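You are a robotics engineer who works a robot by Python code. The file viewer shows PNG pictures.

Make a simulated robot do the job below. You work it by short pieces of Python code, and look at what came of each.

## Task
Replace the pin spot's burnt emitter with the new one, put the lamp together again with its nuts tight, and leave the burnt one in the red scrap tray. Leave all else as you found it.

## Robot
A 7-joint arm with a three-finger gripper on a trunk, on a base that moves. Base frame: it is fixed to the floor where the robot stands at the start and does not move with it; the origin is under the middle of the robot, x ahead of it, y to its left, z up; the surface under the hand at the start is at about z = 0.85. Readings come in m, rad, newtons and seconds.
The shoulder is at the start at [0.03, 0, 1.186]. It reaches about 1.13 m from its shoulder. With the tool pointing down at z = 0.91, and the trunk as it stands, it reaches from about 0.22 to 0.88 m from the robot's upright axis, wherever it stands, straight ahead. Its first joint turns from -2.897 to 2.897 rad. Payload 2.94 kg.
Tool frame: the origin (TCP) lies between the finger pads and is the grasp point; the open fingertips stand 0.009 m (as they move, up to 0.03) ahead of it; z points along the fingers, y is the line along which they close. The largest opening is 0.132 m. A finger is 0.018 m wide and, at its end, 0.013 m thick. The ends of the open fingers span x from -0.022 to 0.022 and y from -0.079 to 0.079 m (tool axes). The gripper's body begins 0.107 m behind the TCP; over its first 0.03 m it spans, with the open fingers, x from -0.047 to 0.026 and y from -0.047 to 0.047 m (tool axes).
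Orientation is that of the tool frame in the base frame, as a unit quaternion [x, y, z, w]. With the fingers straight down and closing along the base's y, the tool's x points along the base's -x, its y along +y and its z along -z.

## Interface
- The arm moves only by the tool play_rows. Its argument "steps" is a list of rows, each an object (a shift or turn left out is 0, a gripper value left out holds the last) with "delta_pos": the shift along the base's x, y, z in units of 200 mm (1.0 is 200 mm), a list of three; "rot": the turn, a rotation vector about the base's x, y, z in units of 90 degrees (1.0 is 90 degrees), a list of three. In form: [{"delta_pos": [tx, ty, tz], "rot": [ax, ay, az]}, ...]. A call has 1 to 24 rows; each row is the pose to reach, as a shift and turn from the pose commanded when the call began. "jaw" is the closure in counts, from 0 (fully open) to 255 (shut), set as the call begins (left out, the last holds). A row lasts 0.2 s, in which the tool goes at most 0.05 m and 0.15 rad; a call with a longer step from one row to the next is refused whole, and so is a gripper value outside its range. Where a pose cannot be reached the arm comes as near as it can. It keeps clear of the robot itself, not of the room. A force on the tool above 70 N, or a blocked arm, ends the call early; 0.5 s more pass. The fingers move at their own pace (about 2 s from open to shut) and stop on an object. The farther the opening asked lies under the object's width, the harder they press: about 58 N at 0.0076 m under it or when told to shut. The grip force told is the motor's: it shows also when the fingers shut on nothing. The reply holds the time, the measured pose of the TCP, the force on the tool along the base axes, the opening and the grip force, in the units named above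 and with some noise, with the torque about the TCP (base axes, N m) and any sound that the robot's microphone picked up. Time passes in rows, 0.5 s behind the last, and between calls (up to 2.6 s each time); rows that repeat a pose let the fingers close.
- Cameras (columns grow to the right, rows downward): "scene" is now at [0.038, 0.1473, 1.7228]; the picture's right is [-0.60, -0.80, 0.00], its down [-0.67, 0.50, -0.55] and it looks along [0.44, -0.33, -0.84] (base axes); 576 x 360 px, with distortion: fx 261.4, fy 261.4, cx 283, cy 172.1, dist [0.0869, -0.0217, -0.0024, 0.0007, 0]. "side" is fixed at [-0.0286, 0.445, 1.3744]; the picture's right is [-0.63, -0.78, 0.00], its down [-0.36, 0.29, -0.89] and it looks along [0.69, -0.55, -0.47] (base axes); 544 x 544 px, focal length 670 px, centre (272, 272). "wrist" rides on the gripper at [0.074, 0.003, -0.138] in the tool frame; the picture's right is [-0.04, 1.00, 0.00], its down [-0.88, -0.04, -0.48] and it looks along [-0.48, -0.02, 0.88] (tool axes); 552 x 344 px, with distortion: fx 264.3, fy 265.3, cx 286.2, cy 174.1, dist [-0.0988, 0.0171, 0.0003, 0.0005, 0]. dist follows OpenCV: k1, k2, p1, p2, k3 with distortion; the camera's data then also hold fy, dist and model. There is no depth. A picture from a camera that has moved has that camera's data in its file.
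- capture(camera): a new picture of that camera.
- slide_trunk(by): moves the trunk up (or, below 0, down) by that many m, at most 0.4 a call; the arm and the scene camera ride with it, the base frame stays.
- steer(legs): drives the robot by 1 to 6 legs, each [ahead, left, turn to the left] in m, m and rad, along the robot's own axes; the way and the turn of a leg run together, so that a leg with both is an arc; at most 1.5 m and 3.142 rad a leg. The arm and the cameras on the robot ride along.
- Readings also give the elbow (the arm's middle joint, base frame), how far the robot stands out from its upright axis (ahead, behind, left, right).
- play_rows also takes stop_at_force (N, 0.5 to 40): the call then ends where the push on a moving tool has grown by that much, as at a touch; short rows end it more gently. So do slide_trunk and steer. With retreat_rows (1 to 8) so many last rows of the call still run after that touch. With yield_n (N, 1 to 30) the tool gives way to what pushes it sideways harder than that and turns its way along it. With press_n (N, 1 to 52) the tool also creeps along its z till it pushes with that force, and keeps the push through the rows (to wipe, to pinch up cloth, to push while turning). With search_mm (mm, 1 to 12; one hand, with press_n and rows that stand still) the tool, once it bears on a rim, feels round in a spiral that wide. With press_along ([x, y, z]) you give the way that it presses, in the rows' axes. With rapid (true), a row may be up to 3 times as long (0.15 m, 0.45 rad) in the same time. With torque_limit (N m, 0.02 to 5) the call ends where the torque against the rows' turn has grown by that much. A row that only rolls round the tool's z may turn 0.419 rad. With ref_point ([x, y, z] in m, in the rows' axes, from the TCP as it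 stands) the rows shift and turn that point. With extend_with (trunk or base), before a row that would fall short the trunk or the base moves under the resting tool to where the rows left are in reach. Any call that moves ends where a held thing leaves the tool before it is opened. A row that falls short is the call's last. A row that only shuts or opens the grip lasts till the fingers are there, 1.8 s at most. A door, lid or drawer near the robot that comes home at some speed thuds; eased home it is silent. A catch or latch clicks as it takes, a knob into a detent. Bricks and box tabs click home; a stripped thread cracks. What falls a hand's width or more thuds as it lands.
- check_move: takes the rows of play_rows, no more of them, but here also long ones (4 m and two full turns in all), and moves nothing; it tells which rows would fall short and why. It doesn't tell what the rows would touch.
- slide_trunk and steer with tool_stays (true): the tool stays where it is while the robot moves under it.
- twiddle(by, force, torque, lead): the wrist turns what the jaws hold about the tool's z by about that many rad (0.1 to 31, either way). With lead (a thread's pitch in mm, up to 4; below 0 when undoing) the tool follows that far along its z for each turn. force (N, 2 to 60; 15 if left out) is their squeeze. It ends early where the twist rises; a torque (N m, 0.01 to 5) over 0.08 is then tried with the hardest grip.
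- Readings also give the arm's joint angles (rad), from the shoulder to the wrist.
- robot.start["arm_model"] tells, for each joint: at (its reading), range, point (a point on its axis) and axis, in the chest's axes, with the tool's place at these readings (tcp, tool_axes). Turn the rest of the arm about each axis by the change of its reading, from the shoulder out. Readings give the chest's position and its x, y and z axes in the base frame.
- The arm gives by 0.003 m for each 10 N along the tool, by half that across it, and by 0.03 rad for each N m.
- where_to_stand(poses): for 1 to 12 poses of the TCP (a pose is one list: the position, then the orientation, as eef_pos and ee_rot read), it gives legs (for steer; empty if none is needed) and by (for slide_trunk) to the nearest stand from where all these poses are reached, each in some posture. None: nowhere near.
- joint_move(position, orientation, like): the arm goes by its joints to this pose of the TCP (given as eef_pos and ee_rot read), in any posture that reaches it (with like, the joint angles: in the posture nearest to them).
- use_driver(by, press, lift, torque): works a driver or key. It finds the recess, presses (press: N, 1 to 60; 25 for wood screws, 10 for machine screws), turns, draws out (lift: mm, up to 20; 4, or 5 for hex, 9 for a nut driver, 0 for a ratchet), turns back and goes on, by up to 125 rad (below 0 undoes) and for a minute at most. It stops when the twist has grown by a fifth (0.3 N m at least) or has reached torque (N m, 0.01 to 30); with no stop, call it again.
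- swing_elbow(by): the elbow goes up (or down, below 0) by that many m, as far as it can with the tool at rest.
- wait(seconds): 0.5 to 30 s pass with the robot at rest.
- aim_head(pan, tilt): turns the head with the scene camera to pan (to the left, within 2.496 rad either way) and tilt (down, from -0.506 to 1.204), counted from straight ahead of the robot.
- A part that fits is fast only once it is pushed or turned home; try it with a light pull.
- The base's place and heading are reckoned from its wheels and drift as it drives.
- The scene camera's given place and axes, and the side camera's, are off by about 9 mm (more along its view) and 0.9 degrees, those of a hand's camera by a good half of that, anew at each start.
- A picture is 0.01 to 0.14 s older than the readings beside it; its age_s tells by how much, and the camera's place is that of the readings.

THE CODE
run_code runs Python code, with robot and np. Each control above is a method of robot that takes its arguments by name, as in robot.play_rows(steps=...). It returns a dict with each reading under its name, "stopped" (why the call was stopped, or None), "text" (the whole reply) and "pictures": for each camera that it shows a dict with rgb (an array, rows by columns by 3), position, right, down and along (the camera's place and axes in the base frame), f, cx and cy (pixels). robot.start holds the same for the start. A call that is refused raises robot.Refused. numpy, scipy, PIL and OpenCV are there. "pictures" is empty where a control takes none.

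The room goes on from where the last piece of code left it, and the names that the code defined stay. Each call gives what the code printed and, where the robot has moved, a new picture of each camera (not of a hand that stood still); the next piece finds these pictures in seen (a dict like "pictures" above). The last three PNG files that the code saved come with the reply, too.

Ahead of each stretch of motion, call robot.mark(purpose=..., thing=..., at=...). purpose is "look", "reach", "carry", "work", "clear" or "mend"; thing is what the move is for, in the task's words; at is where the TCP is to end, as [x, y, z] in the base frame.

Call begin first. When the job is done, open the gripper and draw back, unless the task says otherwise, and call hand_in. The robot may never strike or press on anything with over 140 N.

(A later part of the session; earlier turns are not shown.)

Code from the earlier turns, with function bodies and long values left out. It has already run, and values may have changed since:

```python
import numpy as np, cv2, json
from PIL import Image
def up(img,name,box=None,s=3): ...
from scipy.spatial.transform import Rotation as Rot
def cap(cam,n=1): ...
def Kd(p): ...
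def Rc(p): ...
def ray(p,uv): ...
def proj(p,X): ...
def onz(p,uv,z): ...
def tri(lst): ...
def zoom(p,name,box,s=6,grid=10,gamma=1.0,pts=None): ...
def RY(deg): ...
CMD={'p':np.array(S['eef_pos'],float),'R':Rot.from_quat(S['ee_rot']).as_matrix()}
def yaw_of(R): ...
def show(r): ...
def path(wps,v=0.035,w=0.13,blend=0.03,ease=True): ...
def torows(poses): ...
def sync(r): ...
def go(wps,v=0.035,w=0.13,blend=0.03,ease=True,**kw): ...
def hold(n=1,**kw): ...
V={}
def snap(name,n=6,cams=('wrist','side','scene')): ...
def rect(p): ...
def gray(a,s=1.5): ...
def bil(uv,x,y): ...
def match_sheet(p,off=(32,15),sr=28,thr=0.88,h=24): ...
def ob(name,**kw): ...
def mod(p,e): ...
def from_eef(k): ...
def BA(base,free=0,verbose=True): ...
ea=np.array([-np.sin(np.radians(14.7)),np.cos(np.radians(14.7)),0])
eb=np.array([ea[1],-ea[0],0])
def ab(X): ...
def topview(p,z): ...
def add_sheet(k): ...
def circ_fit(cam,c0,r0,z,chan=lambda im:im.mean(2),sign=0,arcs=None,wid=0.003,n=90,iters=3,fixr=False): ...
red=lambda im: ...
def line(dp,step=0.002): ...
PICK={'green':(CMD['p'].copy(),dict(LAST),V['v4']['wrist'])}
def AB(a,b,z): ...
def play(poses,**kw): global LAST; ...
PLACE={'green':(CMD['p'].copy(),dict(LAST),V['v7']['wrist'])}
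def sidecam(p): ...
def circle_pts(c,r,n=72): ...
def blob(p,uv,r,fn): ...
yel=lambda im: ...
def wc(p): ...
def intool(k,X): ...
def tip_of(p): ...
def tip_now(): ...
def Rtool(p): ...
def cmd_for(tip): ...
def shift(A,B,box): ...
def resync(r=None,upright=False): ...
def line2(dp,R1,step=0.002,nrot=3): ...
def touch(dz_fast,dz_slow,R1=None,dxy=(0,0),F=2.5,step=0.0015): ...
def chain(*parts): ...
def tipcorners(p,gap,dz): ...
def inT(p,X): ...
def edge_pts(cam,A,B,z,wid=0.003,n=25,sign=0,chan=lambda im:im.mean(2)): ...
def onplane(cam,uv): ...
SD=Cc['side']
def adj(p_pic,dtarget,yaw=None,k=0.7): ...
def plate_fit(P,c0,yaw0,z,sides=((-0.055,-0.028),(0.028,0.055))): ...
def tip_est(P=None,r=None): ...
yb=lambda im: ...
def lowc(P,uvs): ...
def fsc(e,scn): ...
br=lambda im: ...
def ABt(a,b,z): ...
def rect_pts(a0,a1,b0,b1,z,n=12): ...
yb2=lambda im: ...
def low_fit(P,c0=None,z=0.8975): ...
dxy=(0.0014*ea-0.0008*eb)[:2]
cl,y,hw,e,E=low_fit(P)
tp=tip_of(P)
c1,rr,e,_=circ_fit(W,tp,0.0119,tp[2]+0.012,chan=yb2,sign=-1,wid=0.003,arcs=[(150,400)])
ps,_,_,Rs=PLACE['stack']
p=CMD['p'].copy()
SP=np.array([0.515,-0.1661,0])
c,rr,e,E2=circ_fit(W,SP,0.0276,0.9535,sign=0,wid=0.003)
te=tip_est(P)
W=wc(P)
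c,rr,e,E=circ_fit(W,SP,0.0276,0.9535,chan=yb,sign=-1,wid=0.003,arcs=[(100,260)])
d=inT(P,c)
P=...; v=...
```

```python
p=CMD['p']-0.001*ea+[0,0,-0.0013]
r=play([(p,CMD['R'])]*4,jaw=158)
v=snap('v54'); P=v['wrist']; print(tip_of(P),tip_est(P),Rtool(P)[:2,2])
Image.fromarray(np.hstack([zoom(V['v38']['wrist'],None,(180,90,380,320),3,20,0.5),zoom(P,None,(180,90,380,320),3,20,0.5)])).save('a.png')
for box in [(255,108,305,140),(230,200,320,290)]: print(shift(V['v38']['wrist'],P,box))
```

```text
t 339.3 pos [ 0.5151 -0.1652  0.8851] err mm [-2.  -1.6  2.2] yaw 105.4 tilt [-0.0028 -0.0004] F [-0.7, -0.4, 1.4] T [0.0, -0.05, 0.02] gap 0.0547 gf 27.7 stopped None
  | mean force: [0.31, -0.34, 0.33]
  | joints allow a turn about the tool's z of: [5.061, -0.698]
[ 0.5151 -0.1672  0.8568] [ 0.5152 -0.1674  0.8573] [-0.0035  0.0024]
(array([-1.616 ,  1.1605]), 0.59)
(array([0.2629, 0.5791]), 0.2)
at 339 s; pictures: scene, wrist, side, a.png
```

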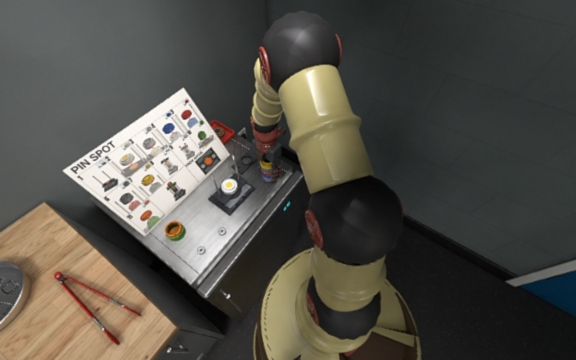

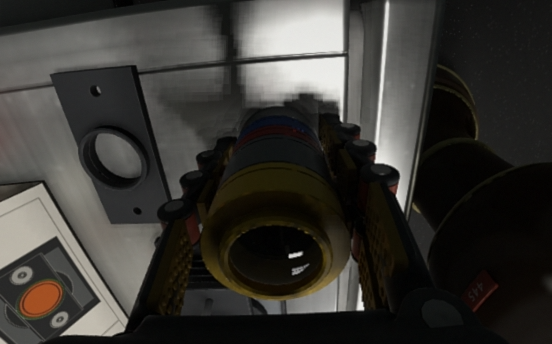

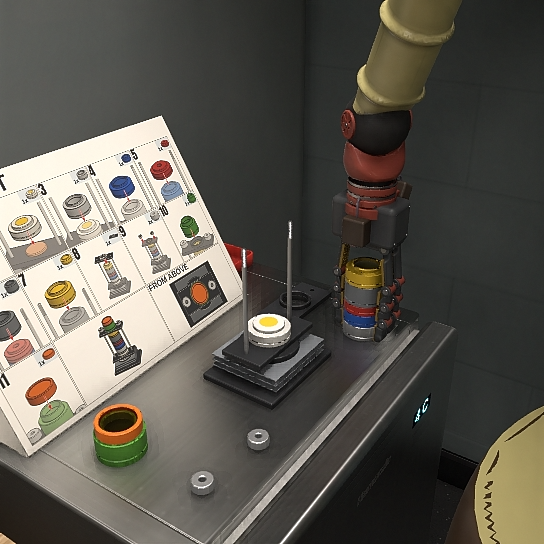

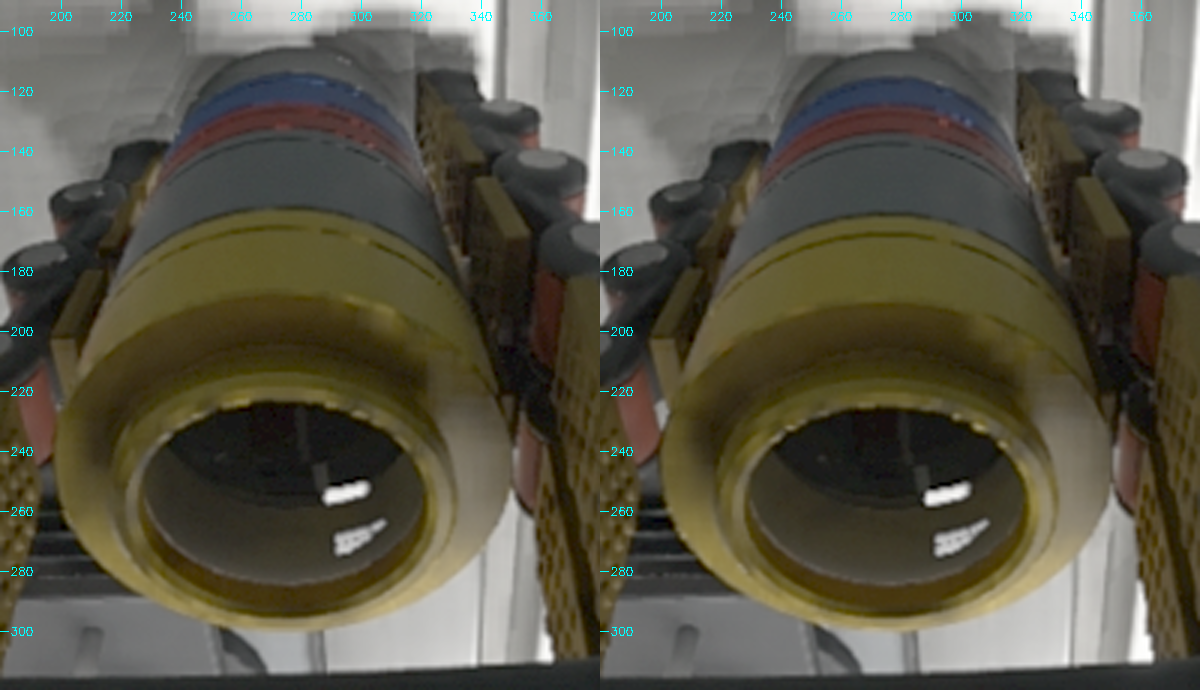

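```python
pk,_,_,Rk=PICK['stack']
robot.mark(purpose='carry',thing='stack of five rings',at=[float(x) for x in pk])
p=CMD['p'].copy(); z0=pk[2]+0.02
h=np.r_[pk[:2],z0]
r=go([(p+[0,0,0.045],None),(h-0.087*eb-0.125*ea,None),(h-0.087*eb,Rk),(h,None),(pk+[0,0,0.014],None)],v=0.022,blend=0.033)
v=snap('v55'); P=v['wrist'];W=wc(P); print(tip_of(P),tip_est(P),Rtool(P)[:2,2])
for k in ('v35','v36','v55'):
    Pk=V[k]['wrist']; cl,y,hw,e,E=low_fit(Pk); print(k,cl,round(y,2),round(hw,4),round(e,5),inT(Pk,cl))
Image.fromarray(np.hstack([zoom(V['v36']['wrist'],None,(200,30,360,220),4,10,0.55),zoom(P,None,(200,30,360,220),4,10,0.55,E)])).save('a.png')
Image.fromarray(np.hstack([zoom(V[k]['side'],None,(230,225,305,360),7,10,0.6) for k in ('v36','v55')])).save('b.png')
```

```text
t 343.9 pos [ 0.5305 -0.0049  0.9661] err mm [-0.8 -2.   2. ] yaw 104.9 tilt [0.0056 0.0007] F [-0.2, -0.2, -4.5] T [0.04, 0.03, -0.02] gap 0.0547 gf 27.0 stopped None
  | joints allow a turn about the tool's z of: [4.712, -1.047]
[ 0.5297 -0.0069  0.9382] [ 0.5302 -0.0071  0.9385] [0.0031 0.0008]
v35 [ 0.5296 -0.0065  0.8975] 105.85 0.03 5e-05 [-0.0016 -0.0001  0.0255]
v36 [ 0.5302 -0.0052  0.8975] 105.83 0.0297 5e-05 [-0.001  -0.0004  0.0386]
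v55 [ 0.5301 -0.0062  0.8975] 105.85 0.0299 5e-05 [-0.0005 -0.0004  0.0407]
at 344 s; pictures: scene, wrist, side, a.png, b.png
```

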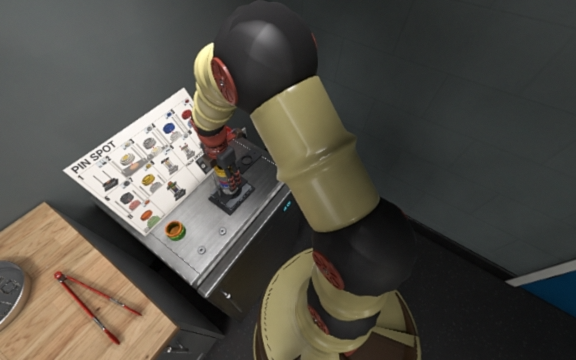

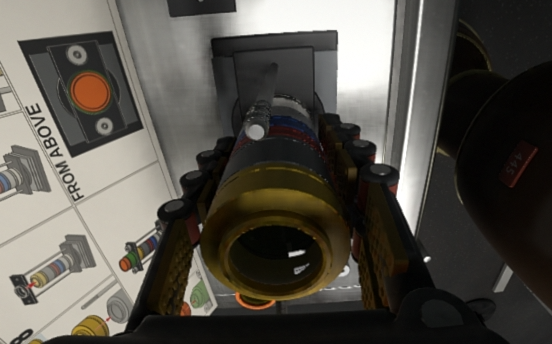

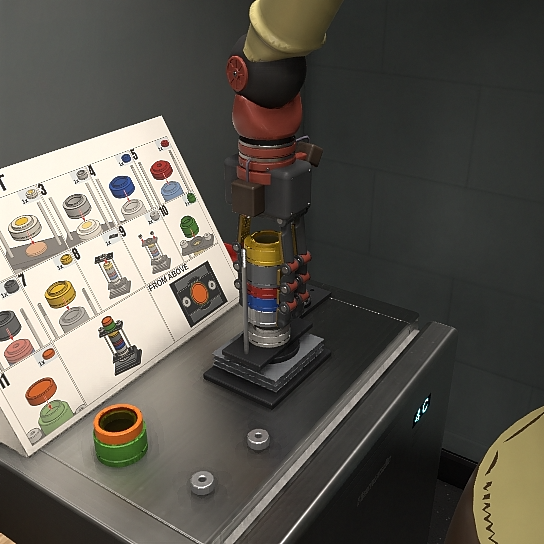

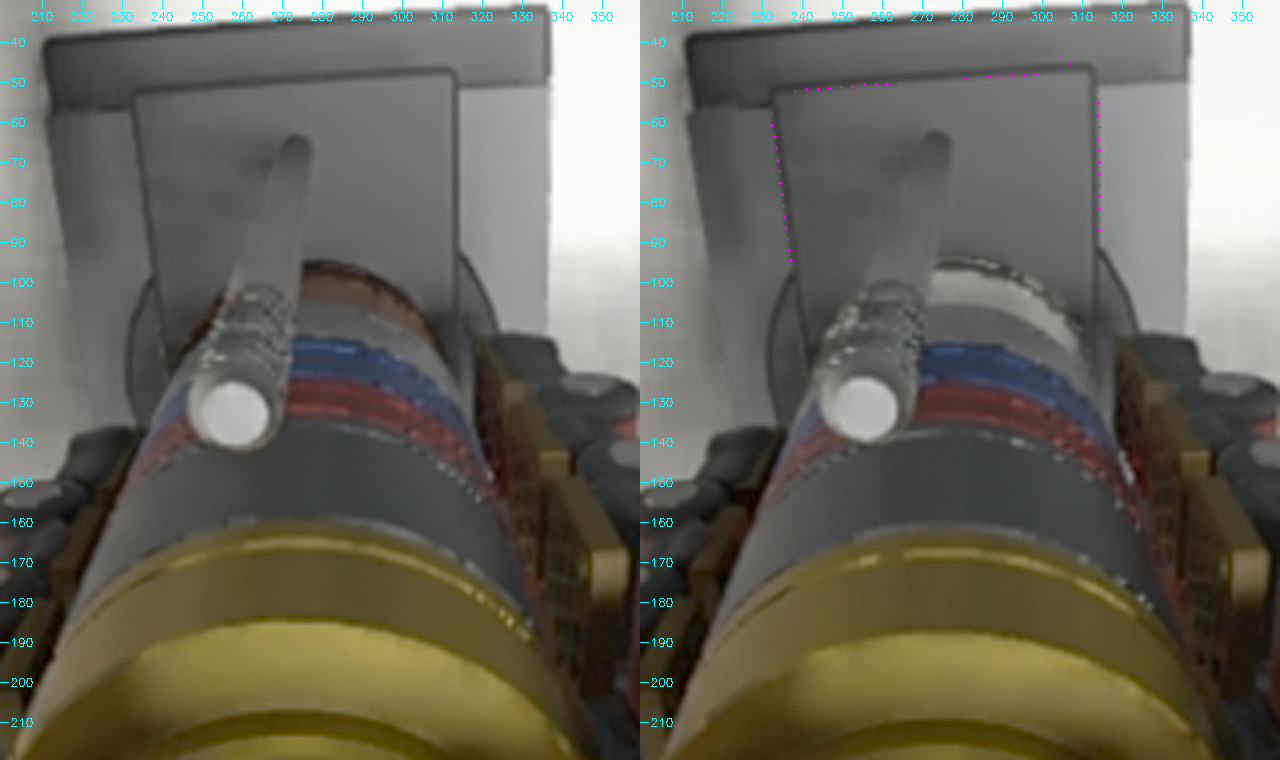

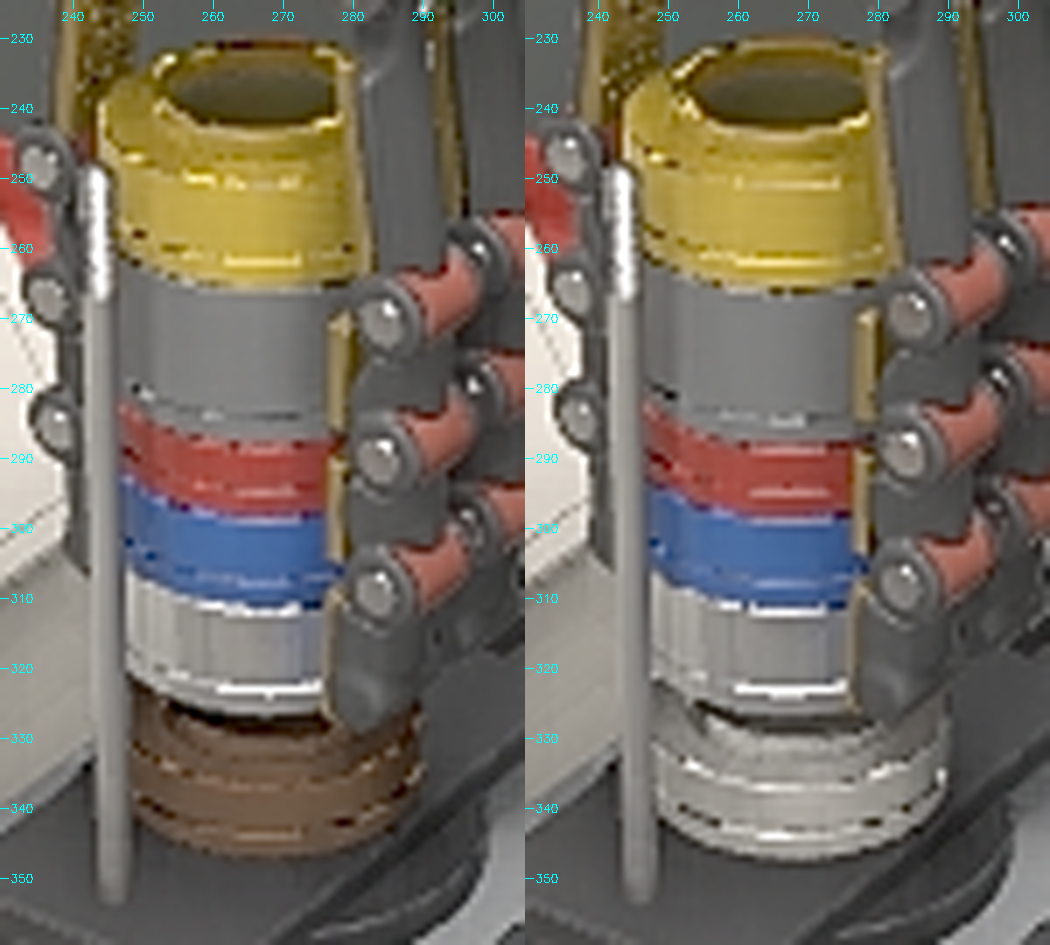

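```python
dxy=(-0.0012*ea+0.0003*eb)[:2]
r=touch(0.008,0.013,adj(P,None,105.0,0.4),dxy,F=5)
v=snap('v56'); P=v['wrist'];W=wc(P); print(tip_of(P),tip_est(P),Rtool(P)[:2,2])
cl,y,hw,e,E=low_fit(P); print(cl,round(y,2),round(hw,4),round(e,5),inT(P,cl))
Image.fromarray(np.hstack([zoom(V[k]['side'],None,(230,225,305,360),7,10,0.6) for k in ('v35','v56')])).save('b.png')
```

```text
t 346.4 pos [ 0.5314 -0.0059  0.9512] err mm [-0.5 -1.9  1. ] yaw 105.4 tilt [ 0.0004 -0.0028] F [0.1, 0.4, -4.0] T [0.01, 0.03, 0.01] gap 0.0547 gf 27.6 stopped stopped in row 10: the force on the tool changed by as much as was asked; the commanded pose now lies on the row's line, as far along as the tool got
  | joints allow a turn about the tool's z of: [4.712, -1.047]
  | stopped in row 10: the force on the tool changed by as much as was asked; the commanded pose now lies on the row's line, as far along as the tool got
[ 0.5317 -0.0075  0.9226] [ 0.5317 -0.008   0.9232] [ 0.0002 -0.0007]
[ 0.5312 -0.0058  0.8975] 105.76 0.0297 5e-05 [-0.0018 -0.      0.0251]
at 346 s; pictures: scene, wrist, side, b.png
```

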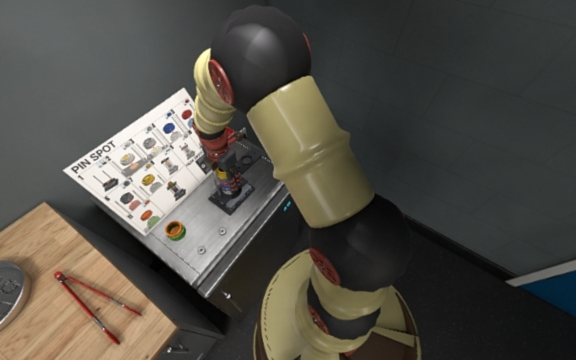

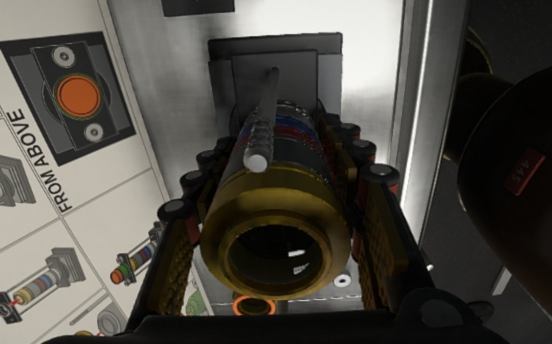

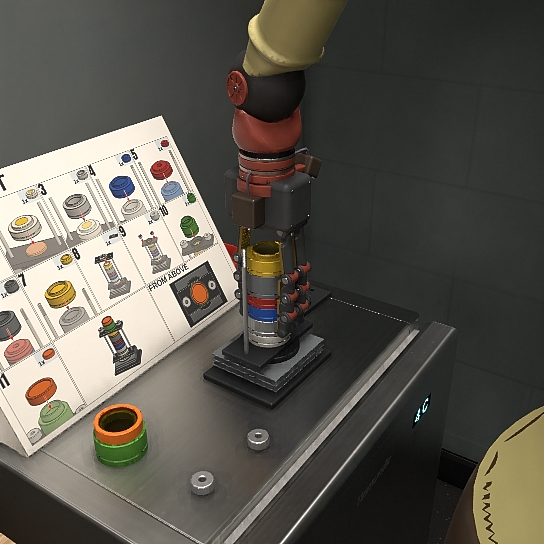

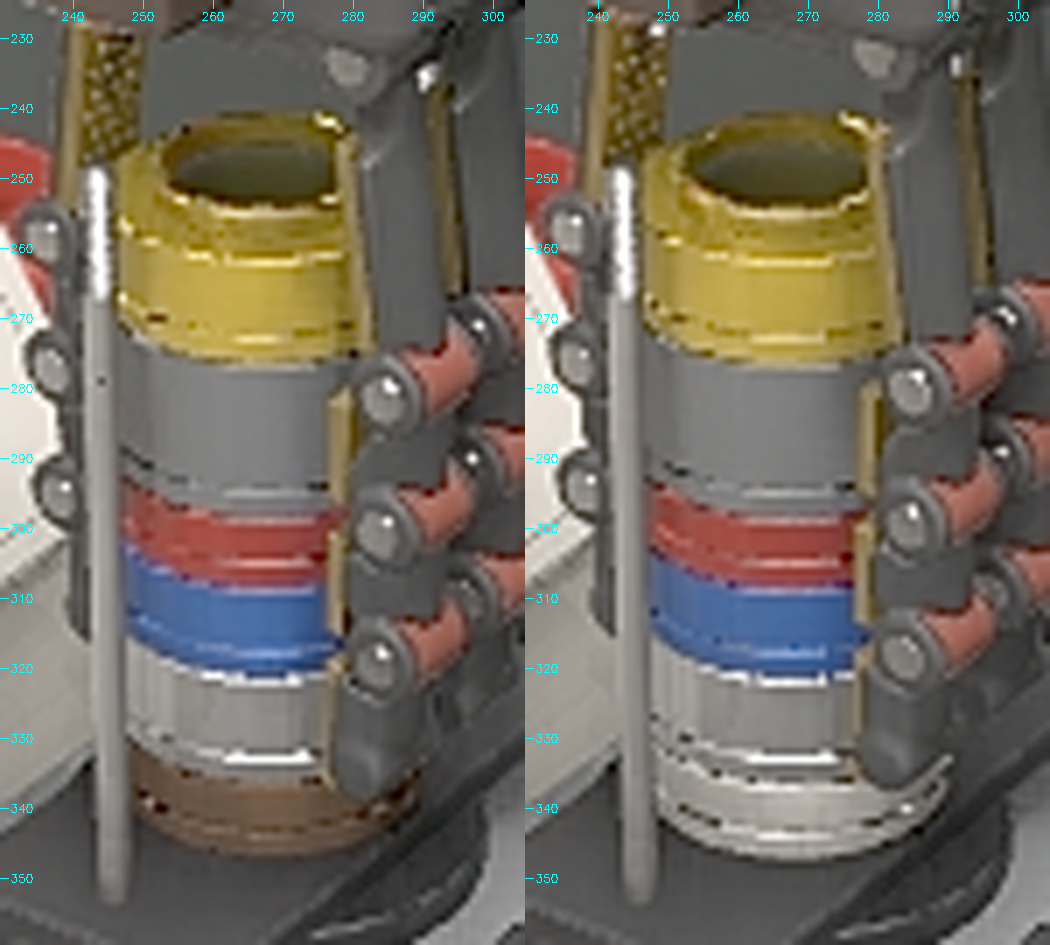

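```python
robot.mark(purpose='clear',thing='stack of five rings',at=[0.531,-0.005,1.09])
r=hold(1,jaw=118)
pp,_,_,Rp=PLACE['plate']
robot.mark(purpose='reach',thing='top plate',at=[float(x) for x in pp])
p=CMD['p'].copy()
r=go([(np.r_[p[:2],1.04],None),(np.r_[p[:2],1.10],None),(np.r_[pp[:2],1.10],Rp),(pp+[0,0,0.025],None)],v=0.036,blend=0.035)
v=snap('v57'); P=v['wrist'];W=wc(P); print(tip_of(P),tip_est(P),Rtool(P)[:2,2],yaw_of(Rtool(P)))
c,y,e,E=plate_fit(P,[0.6275,-0.135],105,0.8562); print(c,y,e,inT(P,c))
zoom(P,'a.png',(180,20,380,260),4,10,0.6,E)
Image.fromarray(np.hstack([zoom(V[k]['side'],None,(230,215,305,360),7,10,0.6) for k in ('v31','v57')])).save('b.png')
print(shift(V['v31']['side'],v['side'],(250,243,287,280)),shift(V['v31']['side'],v['side'],(250,285,287,325)))
```

```text
t 347.5 pos [ 0.5305 -0.0066  0.9515] err mm [-1.4 -2.6  1.3] yaw 105.4 tilt [ 0.0004 -0.0028] F [-0.1, -0.5, -0.6] T [0.0, -0.02, -0.01] gap 0.0713 gf 0.1 stopped None
  | mean force: [0.23, 0.38, -0.86]
  | joints allow a turn about the tool's z of: [4.712, -1.047]
t 351.8 pos [ 0.6287 -0.1322  0.9053] err mm [ 0.7 -1.7  0.4] yaw 105.0 tilt [ 0. -0.] F [0.0, -0.5, 0.3] T [0.02, 0.01, 0.0] gap 0.0713 gf 0.0 stopped None
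  | joints allow a turn about the tool's z of: [5.061, -0.873]
[ 0.6281 -0.1333  0.8772] [ 0.6285 -0.134   0.8776] [-0.0002  0.0002] 104.7985713456664
[ 0.6267 -0.1354  0.8562] 104.97685384205771 0.00019944043031391682 [0.0017 0.0018 0.021 ]
(array([-0.2705,  0.3163]), 0.25) (array([0.4187, 0.3851]), 0.52)
at 352 s; pictures: scene, wrist, side, a.png, b.png
```

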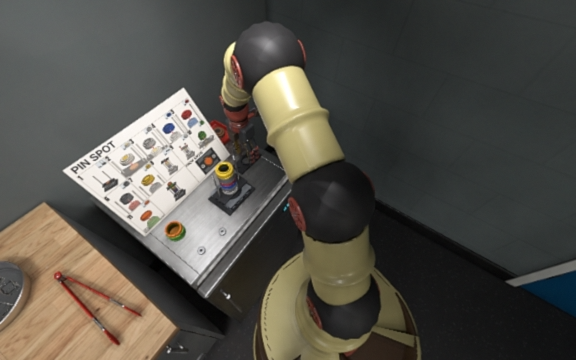

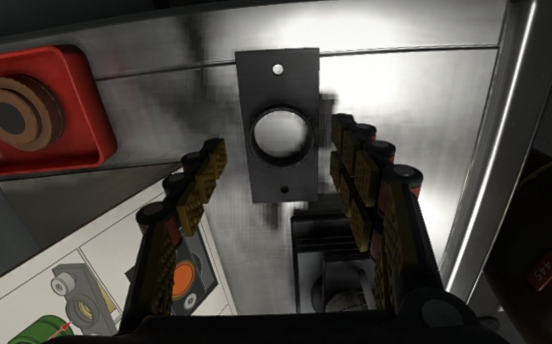

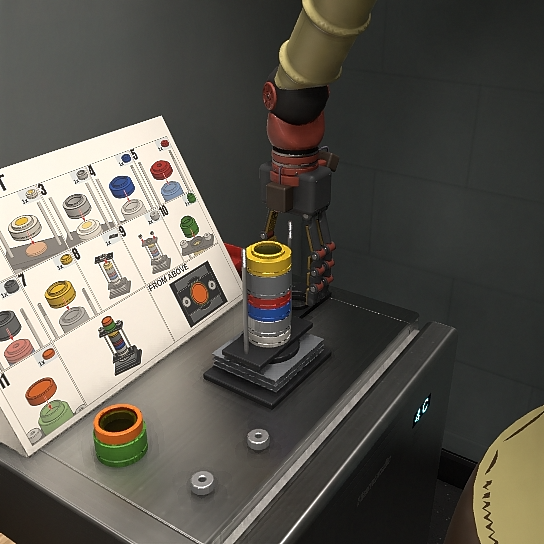

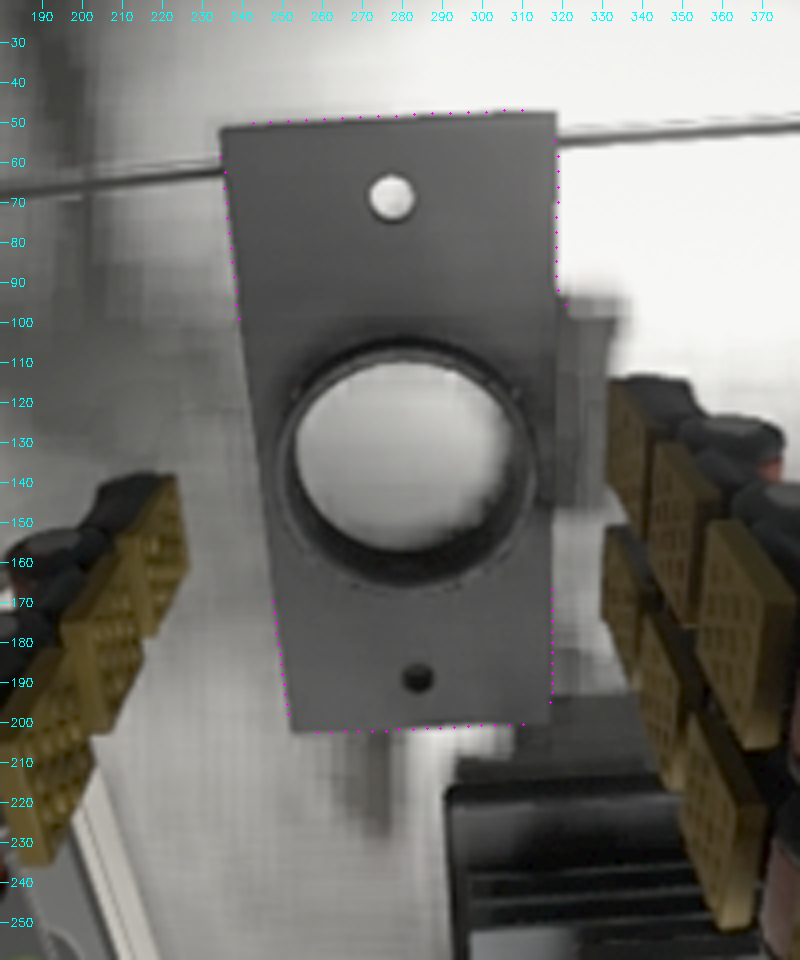

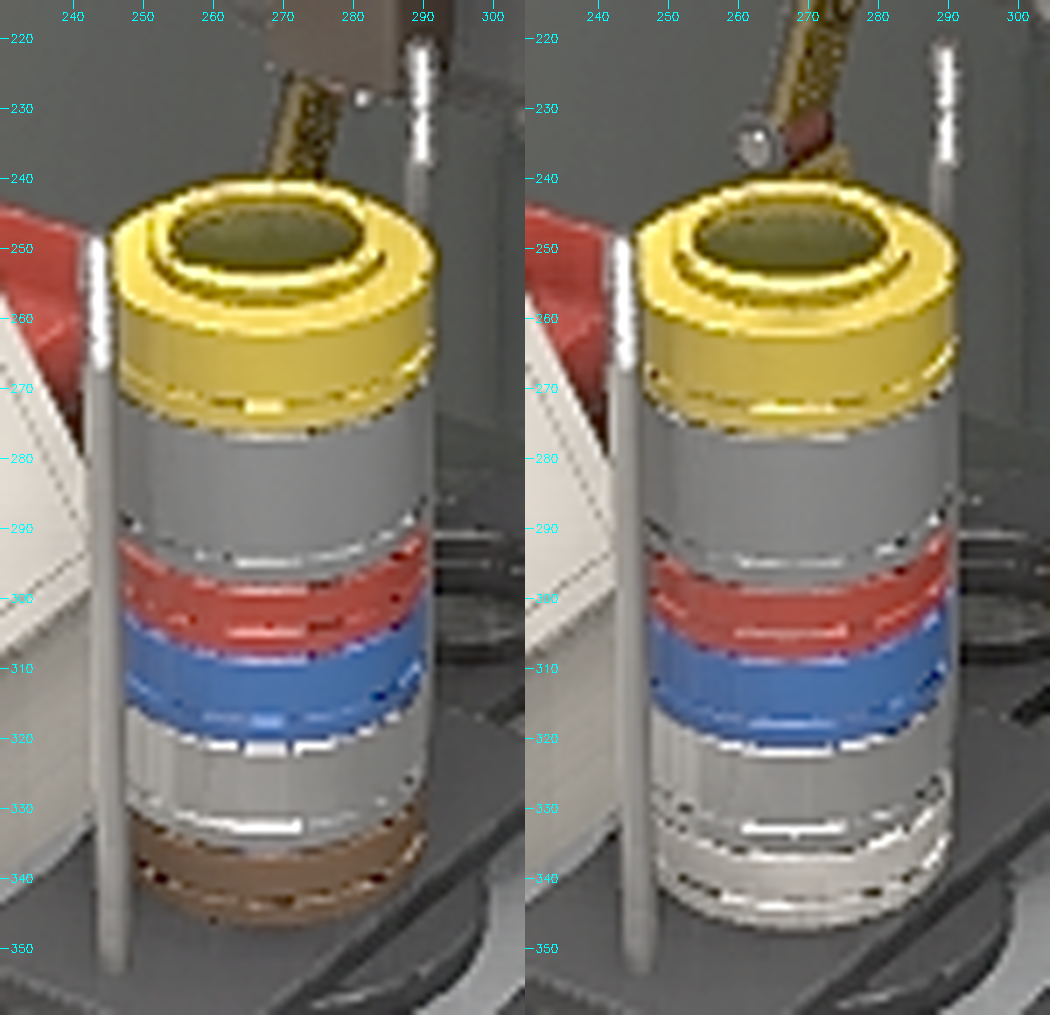

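```python
te=tip_est(P)
dxy=(-0.0012*ea-0.0018*eb)[:2]
keep=chain(lambda:line([dxy[0],dxy[1],-0.016],0.005),lambda:line([0,0,0.8546-te[2]+0.016],0.002))
r=play(keep,stop_at_force=3,jaw=128)
v=snap('v58',4,('wrist',)); P=v['wrist']; print(tip_of(P),tip_est(P),Rtool(P)[:2,2])
c,y,e,E=plate_fit(P,[0.6275,-0.135],105,0.8562); d=inT(P,c); print(c,y,e,d)
if abs(d[1])<0.002 and abs(d[0])<0.003 and 0.8535<tip_est(P)[2]<0.8555 and r['stopped'] is None:
    r=hold(3,jaw=156)
    v=snap('v59'); P=v['wrist']; print(tip_of(P),tip_est(P))
    c,y,e,E=plate_fit(P,[0.6275,-0.135],105,0.8562); print(c,y,e,inT(P,c))
Image.fromarray(np.hstack([zoom(V['v30']['wrist'],None,(200,30,360,240),4,10,0.55),zoom(P,None,(200,30,360,240),4,10,0.55,E)])).save('a.png')
```

```text
t 353.8 pos [ 0.6254 -0.1322  0.8825] err mm [-1.1 -0.   0.6] yaw 105.0 tilt [-0.0056 -0.0007] F [0.0, -0.2, 0.2] T [-0.03, 0.03, 0.02] gap 0.0655 gf 0.2 stopped None
  | joints allow a turn about the tool's z of: [5.061, -0.873]
[ 0.6243 -0.1356  0.8545] [ 0.6249 -0.1352  0.8548] [-0.0053  0.0035]
[ 0.6265 -0.1362  0.8562] 105.01742068977288 0.0001563171076097783 [ 0.0011 -0.002  -0.0017]
t 355.1 pos [ 0.6251 -0.1339  0.881 ] err mm [-1.4 -1.7 -0.9] yaw 105.0 tilt [-0.004 -0.002] F [0.0, -0.3, 0.3] T [-0.03, -0.04, 0.02] gap 0.0557 gf 27.3 stopped None
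  | mean force: [0.39, 0.23, -0.01]
  | joints allow a turn about the tool's z of: [5.061, -0.873]
[ 0.6242 -0.1364  0.8545] [ 0.6247 -0.1364  0.8541]
[ 0.6245 -0.1357  0.8562] 104.82624983739355 0.00018384562944791065 [-0.0006 -0.0005 -0.0017]
at 355 s; pictures: scene, wrist, side, a.png
```

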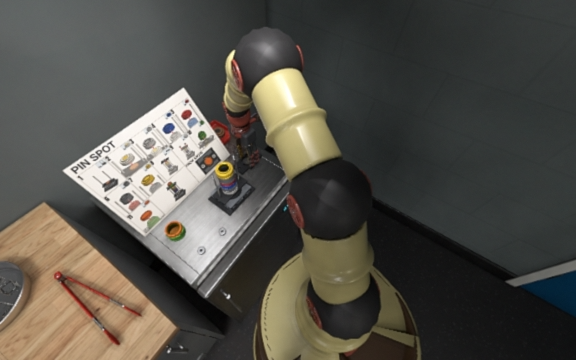

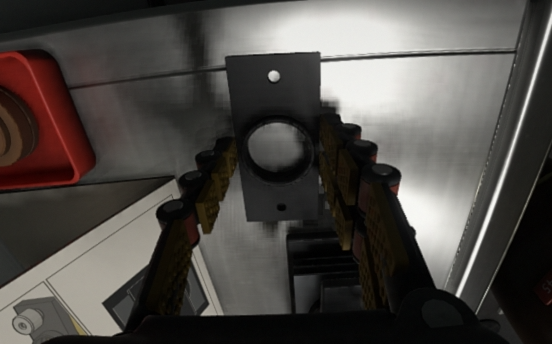

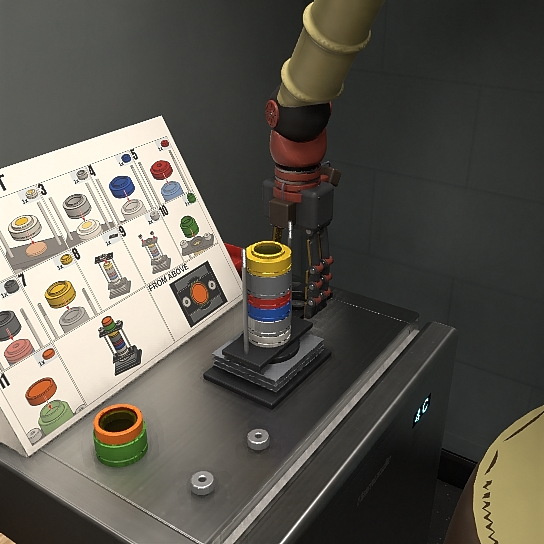

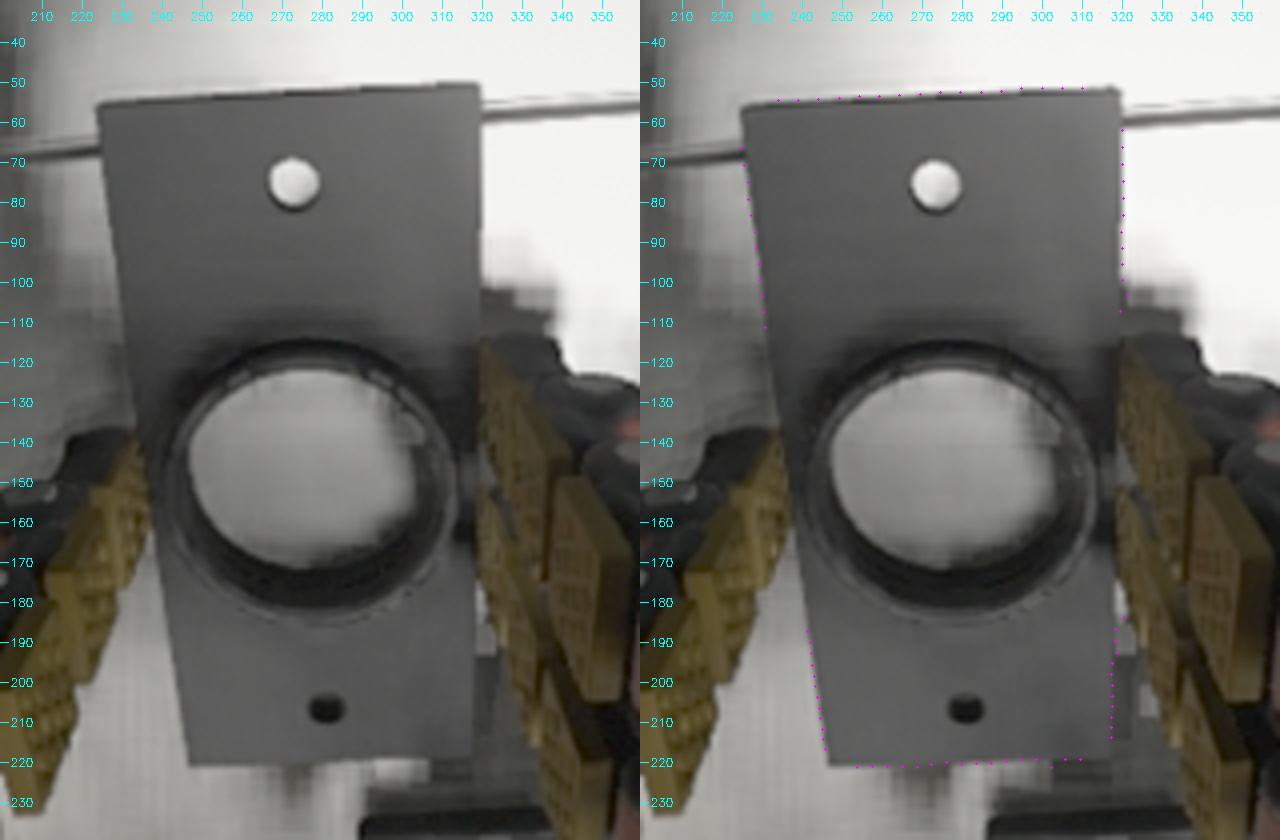

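```python
pk,_,_,Rk=PICK['plate']
robot.mark(purpose='carry',thing='top plate',at=[float(x) for x in pk])
p=CMD['p'].copy()
Rk2=Rot.from_euler('z',0.6,degrees=True).as_matrix()@Rk
r=go([(np.r_[p[:2],1.095],None),(np.r_[pk[:2],1.095],Rk2),(pk+[0,0,0.028],None)],v=0.032,blend=0.025)
v=snap('v60',8); P=v['wrist'];W=wc(P); print(tip_of(P),tip_est(P),Rtool(P)[:2,2],yaw_of(Rtool(P)))
for k in ('v27','v28','v60'):
    Pk=V[k]['wrist']; print(k,tip_est(Pk,V[k]['r']))
Image.fromarray(np.hstack([zoom(V[k]['wrist'],None,(215,25,335,235),5,10,0.55) for k in ('v28','v60')])).save('a.png')
Image.fromarray(np.vstack([zoom(V[k]['side'],None,(210,200,320,270),9,10,0.55) for k in ('v28','v60')])).save('b.png')
```

```text
t 358.9 pos [ 0.5345 -0.0057  1.0783] err mm [ 1.3 -1.7  1.3] yaw 105.3 tilt [-0.0028 -0.0004] F [0.2, -0.2, -1.3] T [0.0, 0.01, 0.0] gap 0.0557 gf 28.2 stopped None
  | joints allow a turn about the tool's z of: [4.712, -1.047]
[ 0.5337 -0.008   1.0492] [ 0.5342 -0.0081  1.05  ] [-0.0053 -0.0015] 105.21056024266922
v27 [ 0.5304 -0.0075  1.0225]
v28 [ 0.5325 -0.0079  1.0525]
v60 [ 0.5342 -0.0081  1.05  ]
at 359 s; pictures: scene, wrist, side, a.png, b.png
```

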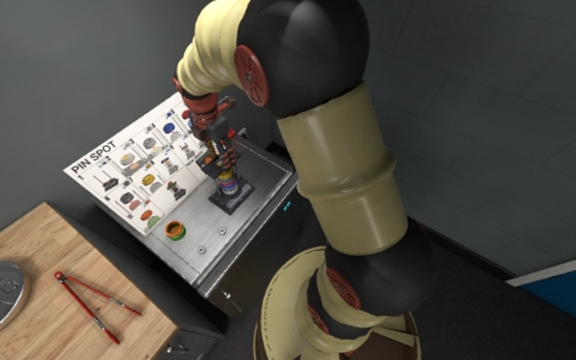

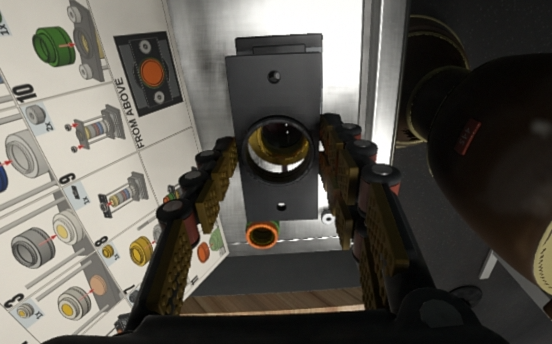

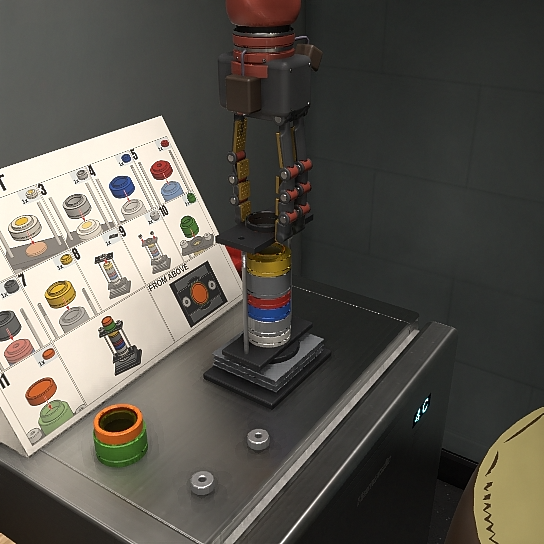

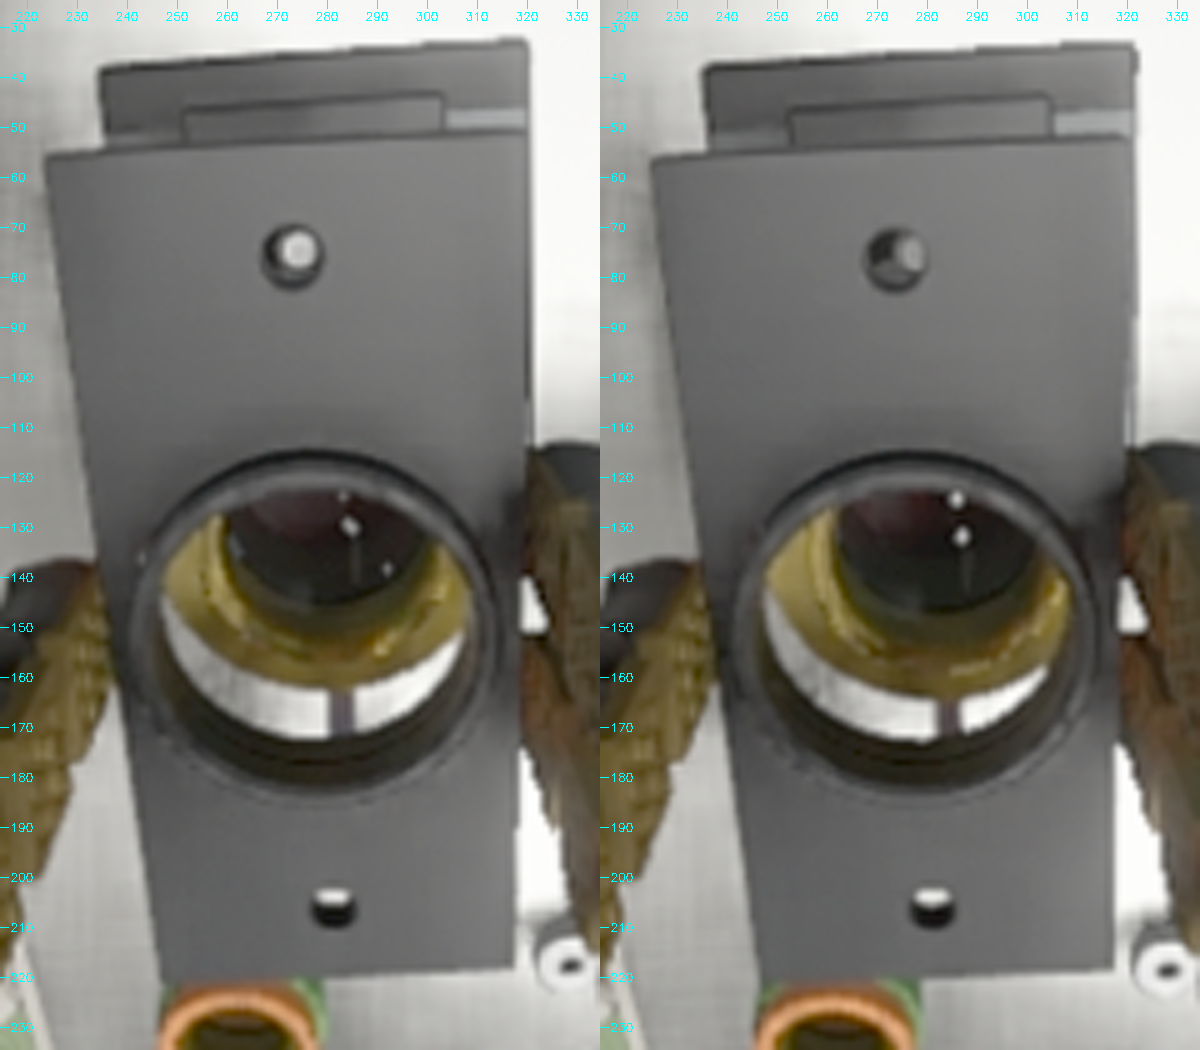

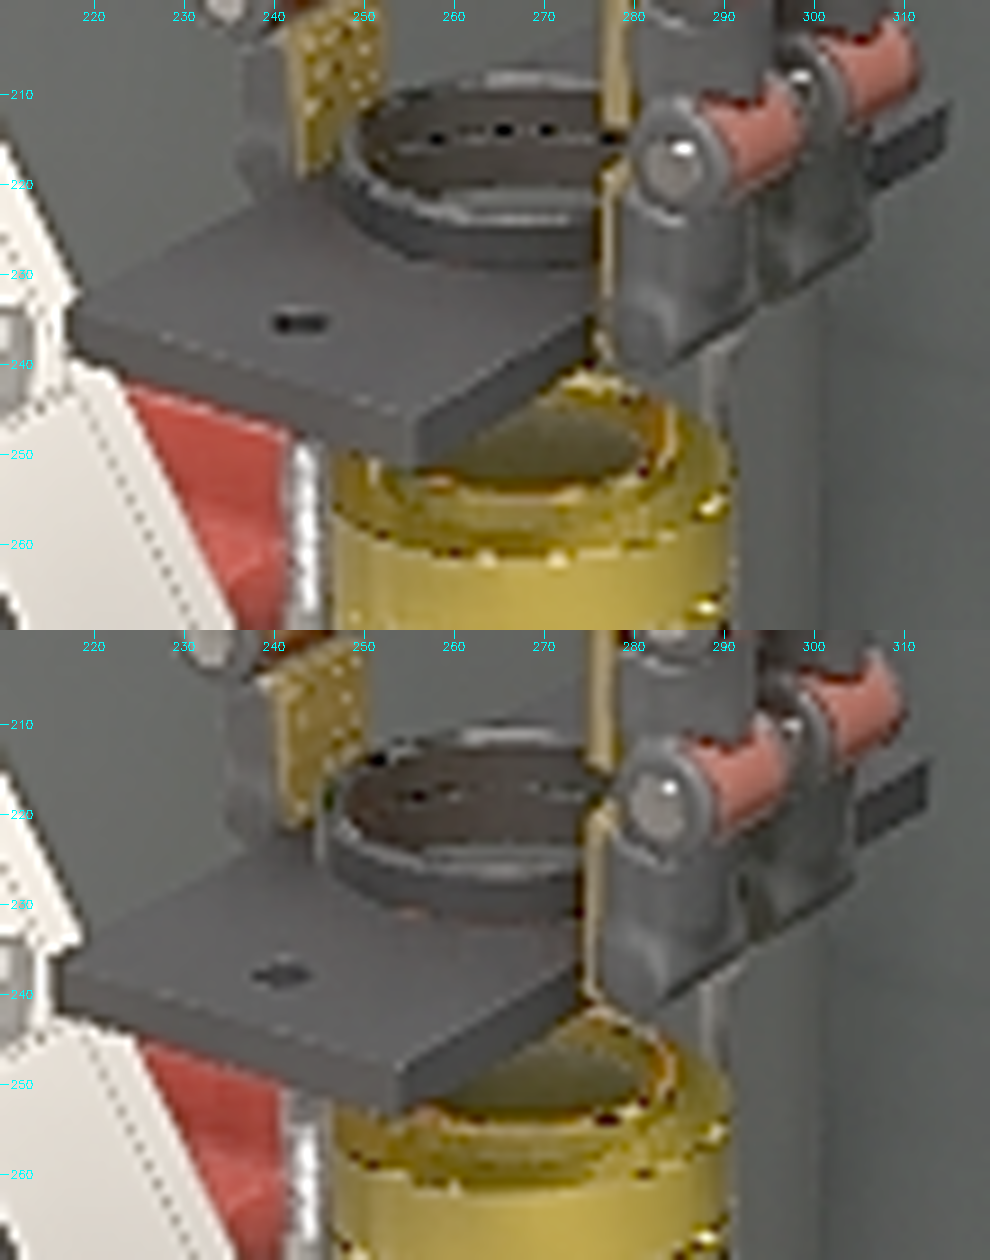

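```python
def plate_off(P,Ps,rod2uv,hole1side,r=None):
    W=wc(P); zt=tip_of(P)[2]+0.002
    h2,rr,e,_=circ_fit(W,onz(W,(273.5,76.5),zt),0.0037,zt,sign=+1,wid=0.0015); h1,rr1,e,_=circ_fit(W,onz(W,(280.8,206.5),zt),0.0037,zt,sign=+1,wid=0.0015,arcs=[(-100,100)],fixr=True)
    r2=onz(W,rod2uv,1.041); d2=r2-h2
    print('hole r',rr,'spacing',np.linalg.norm(h1-h2),'plate yaw',np.degrees(np.arctan2(*(h1-h2)[1::-1])))
    print('far hole -> rod (a,b) mm',d2@ea*1e3,d2@eb*1e3)
    hs=onz(SD,hole1side,zt); rs=onz(SD,(243.3,249),1.041); rt=np.array(SD['right']); print('near hole -> rod along side right mm',(rs-hs)@rt*1e3,'right in a,b',rt@ea,rt@eb)
    return d2,(rs-hs)@rt
zoom(P,'a.png',(262,64,288,90),30,5,0.7)
d2,dr=plate_off(P,v['side'],(276.3,75.0),(241,237.7))
plate_off(V['v28']['wrist'],None,(274.2,74.3),(242.9,235.4))
print(shift(V['v28']['wrist'],P,(245,38,310,48)))
```

```text
hole r 0.003928591441762571 spacing 0.0940106578851627 plate yaw 105.00296221288795
far hole -> rod (a,b) mm 0.4855153418884681 -1.2154005995345063
near hole -> rod along side right mm 2.717509953681965 right in a,b -0.5913428522240802 -0.8064113469858691
hole r 0.003936221826743197 spacing 0.094383315466951 plate yaw 104.98959551620558
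far hole -> rod (a,b) mm 0.916844459755989 -0.18096400140411523
near hole -> rod along side right mm 0.4445124131245487 right in a,b -0.5913428522240802 -0.8064113469858691
(array([1.1694, 0.303 ]), 0.14)
at 359 s; pictures: a.png
```

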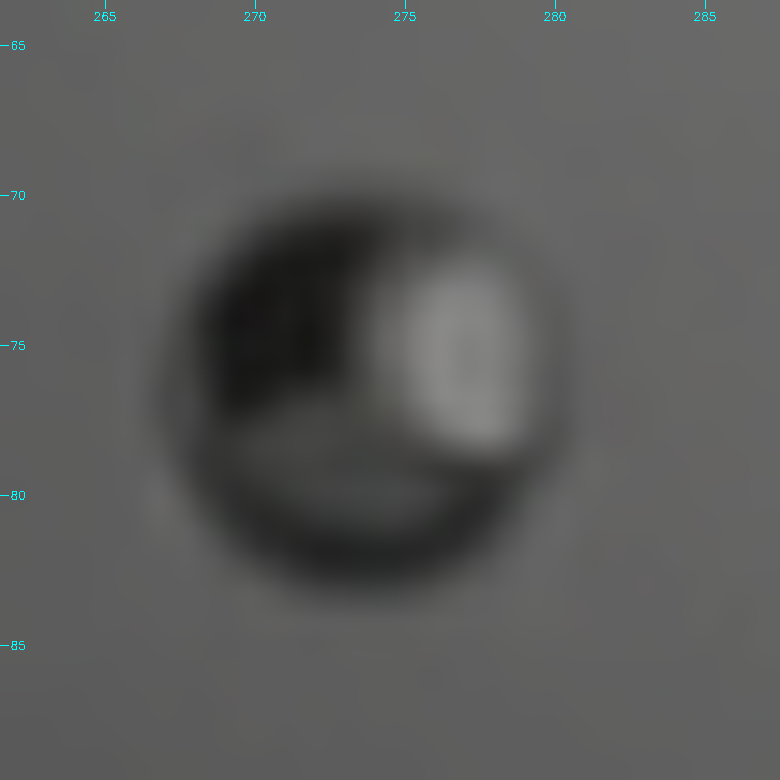

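```python
R1=Rot.from_euler('z',0.7,degrees=True).as_matrix()@adj(P,None,None,0.5)
r=play(line2(-0.0026*eb+0.0002*ea+[0,0,-0.0005],R1,0.0015))
v=snap('v61',8); P=v['wrist'];W=wc(P); print(tip_of(P),tip_est(P),Rtool(P)[:2,2],yaw_of(Rtool(P)))
zoom(P,'a.png',(262,64,288,90),24,5,0.7)
zoom(v['side'],'b.png',(225,225,265,265),20,5,0.55)
```

```text
t 359.7 pos [ 0.5305 -0.0066  1.0766] err mm [-0.1 -2.1  0.1] yaw 105.8 tilt [0.0004 0.0072] F [0.3, -0.2, -0.8] T [0.01, -0.01, 0.04] gap 0.0557 gf 28.0 stopped None
  | joints allow a turn about the tool's z of: [4.887, -1.047]
[ 0.5301 -0.0086  1.0485] [ 0.5304 -0.0089  1.0488] [-0.0014  0.0064] 105.83524793523688
at 360 s; pictures: scene, wrist, side, a.png, b.png
```

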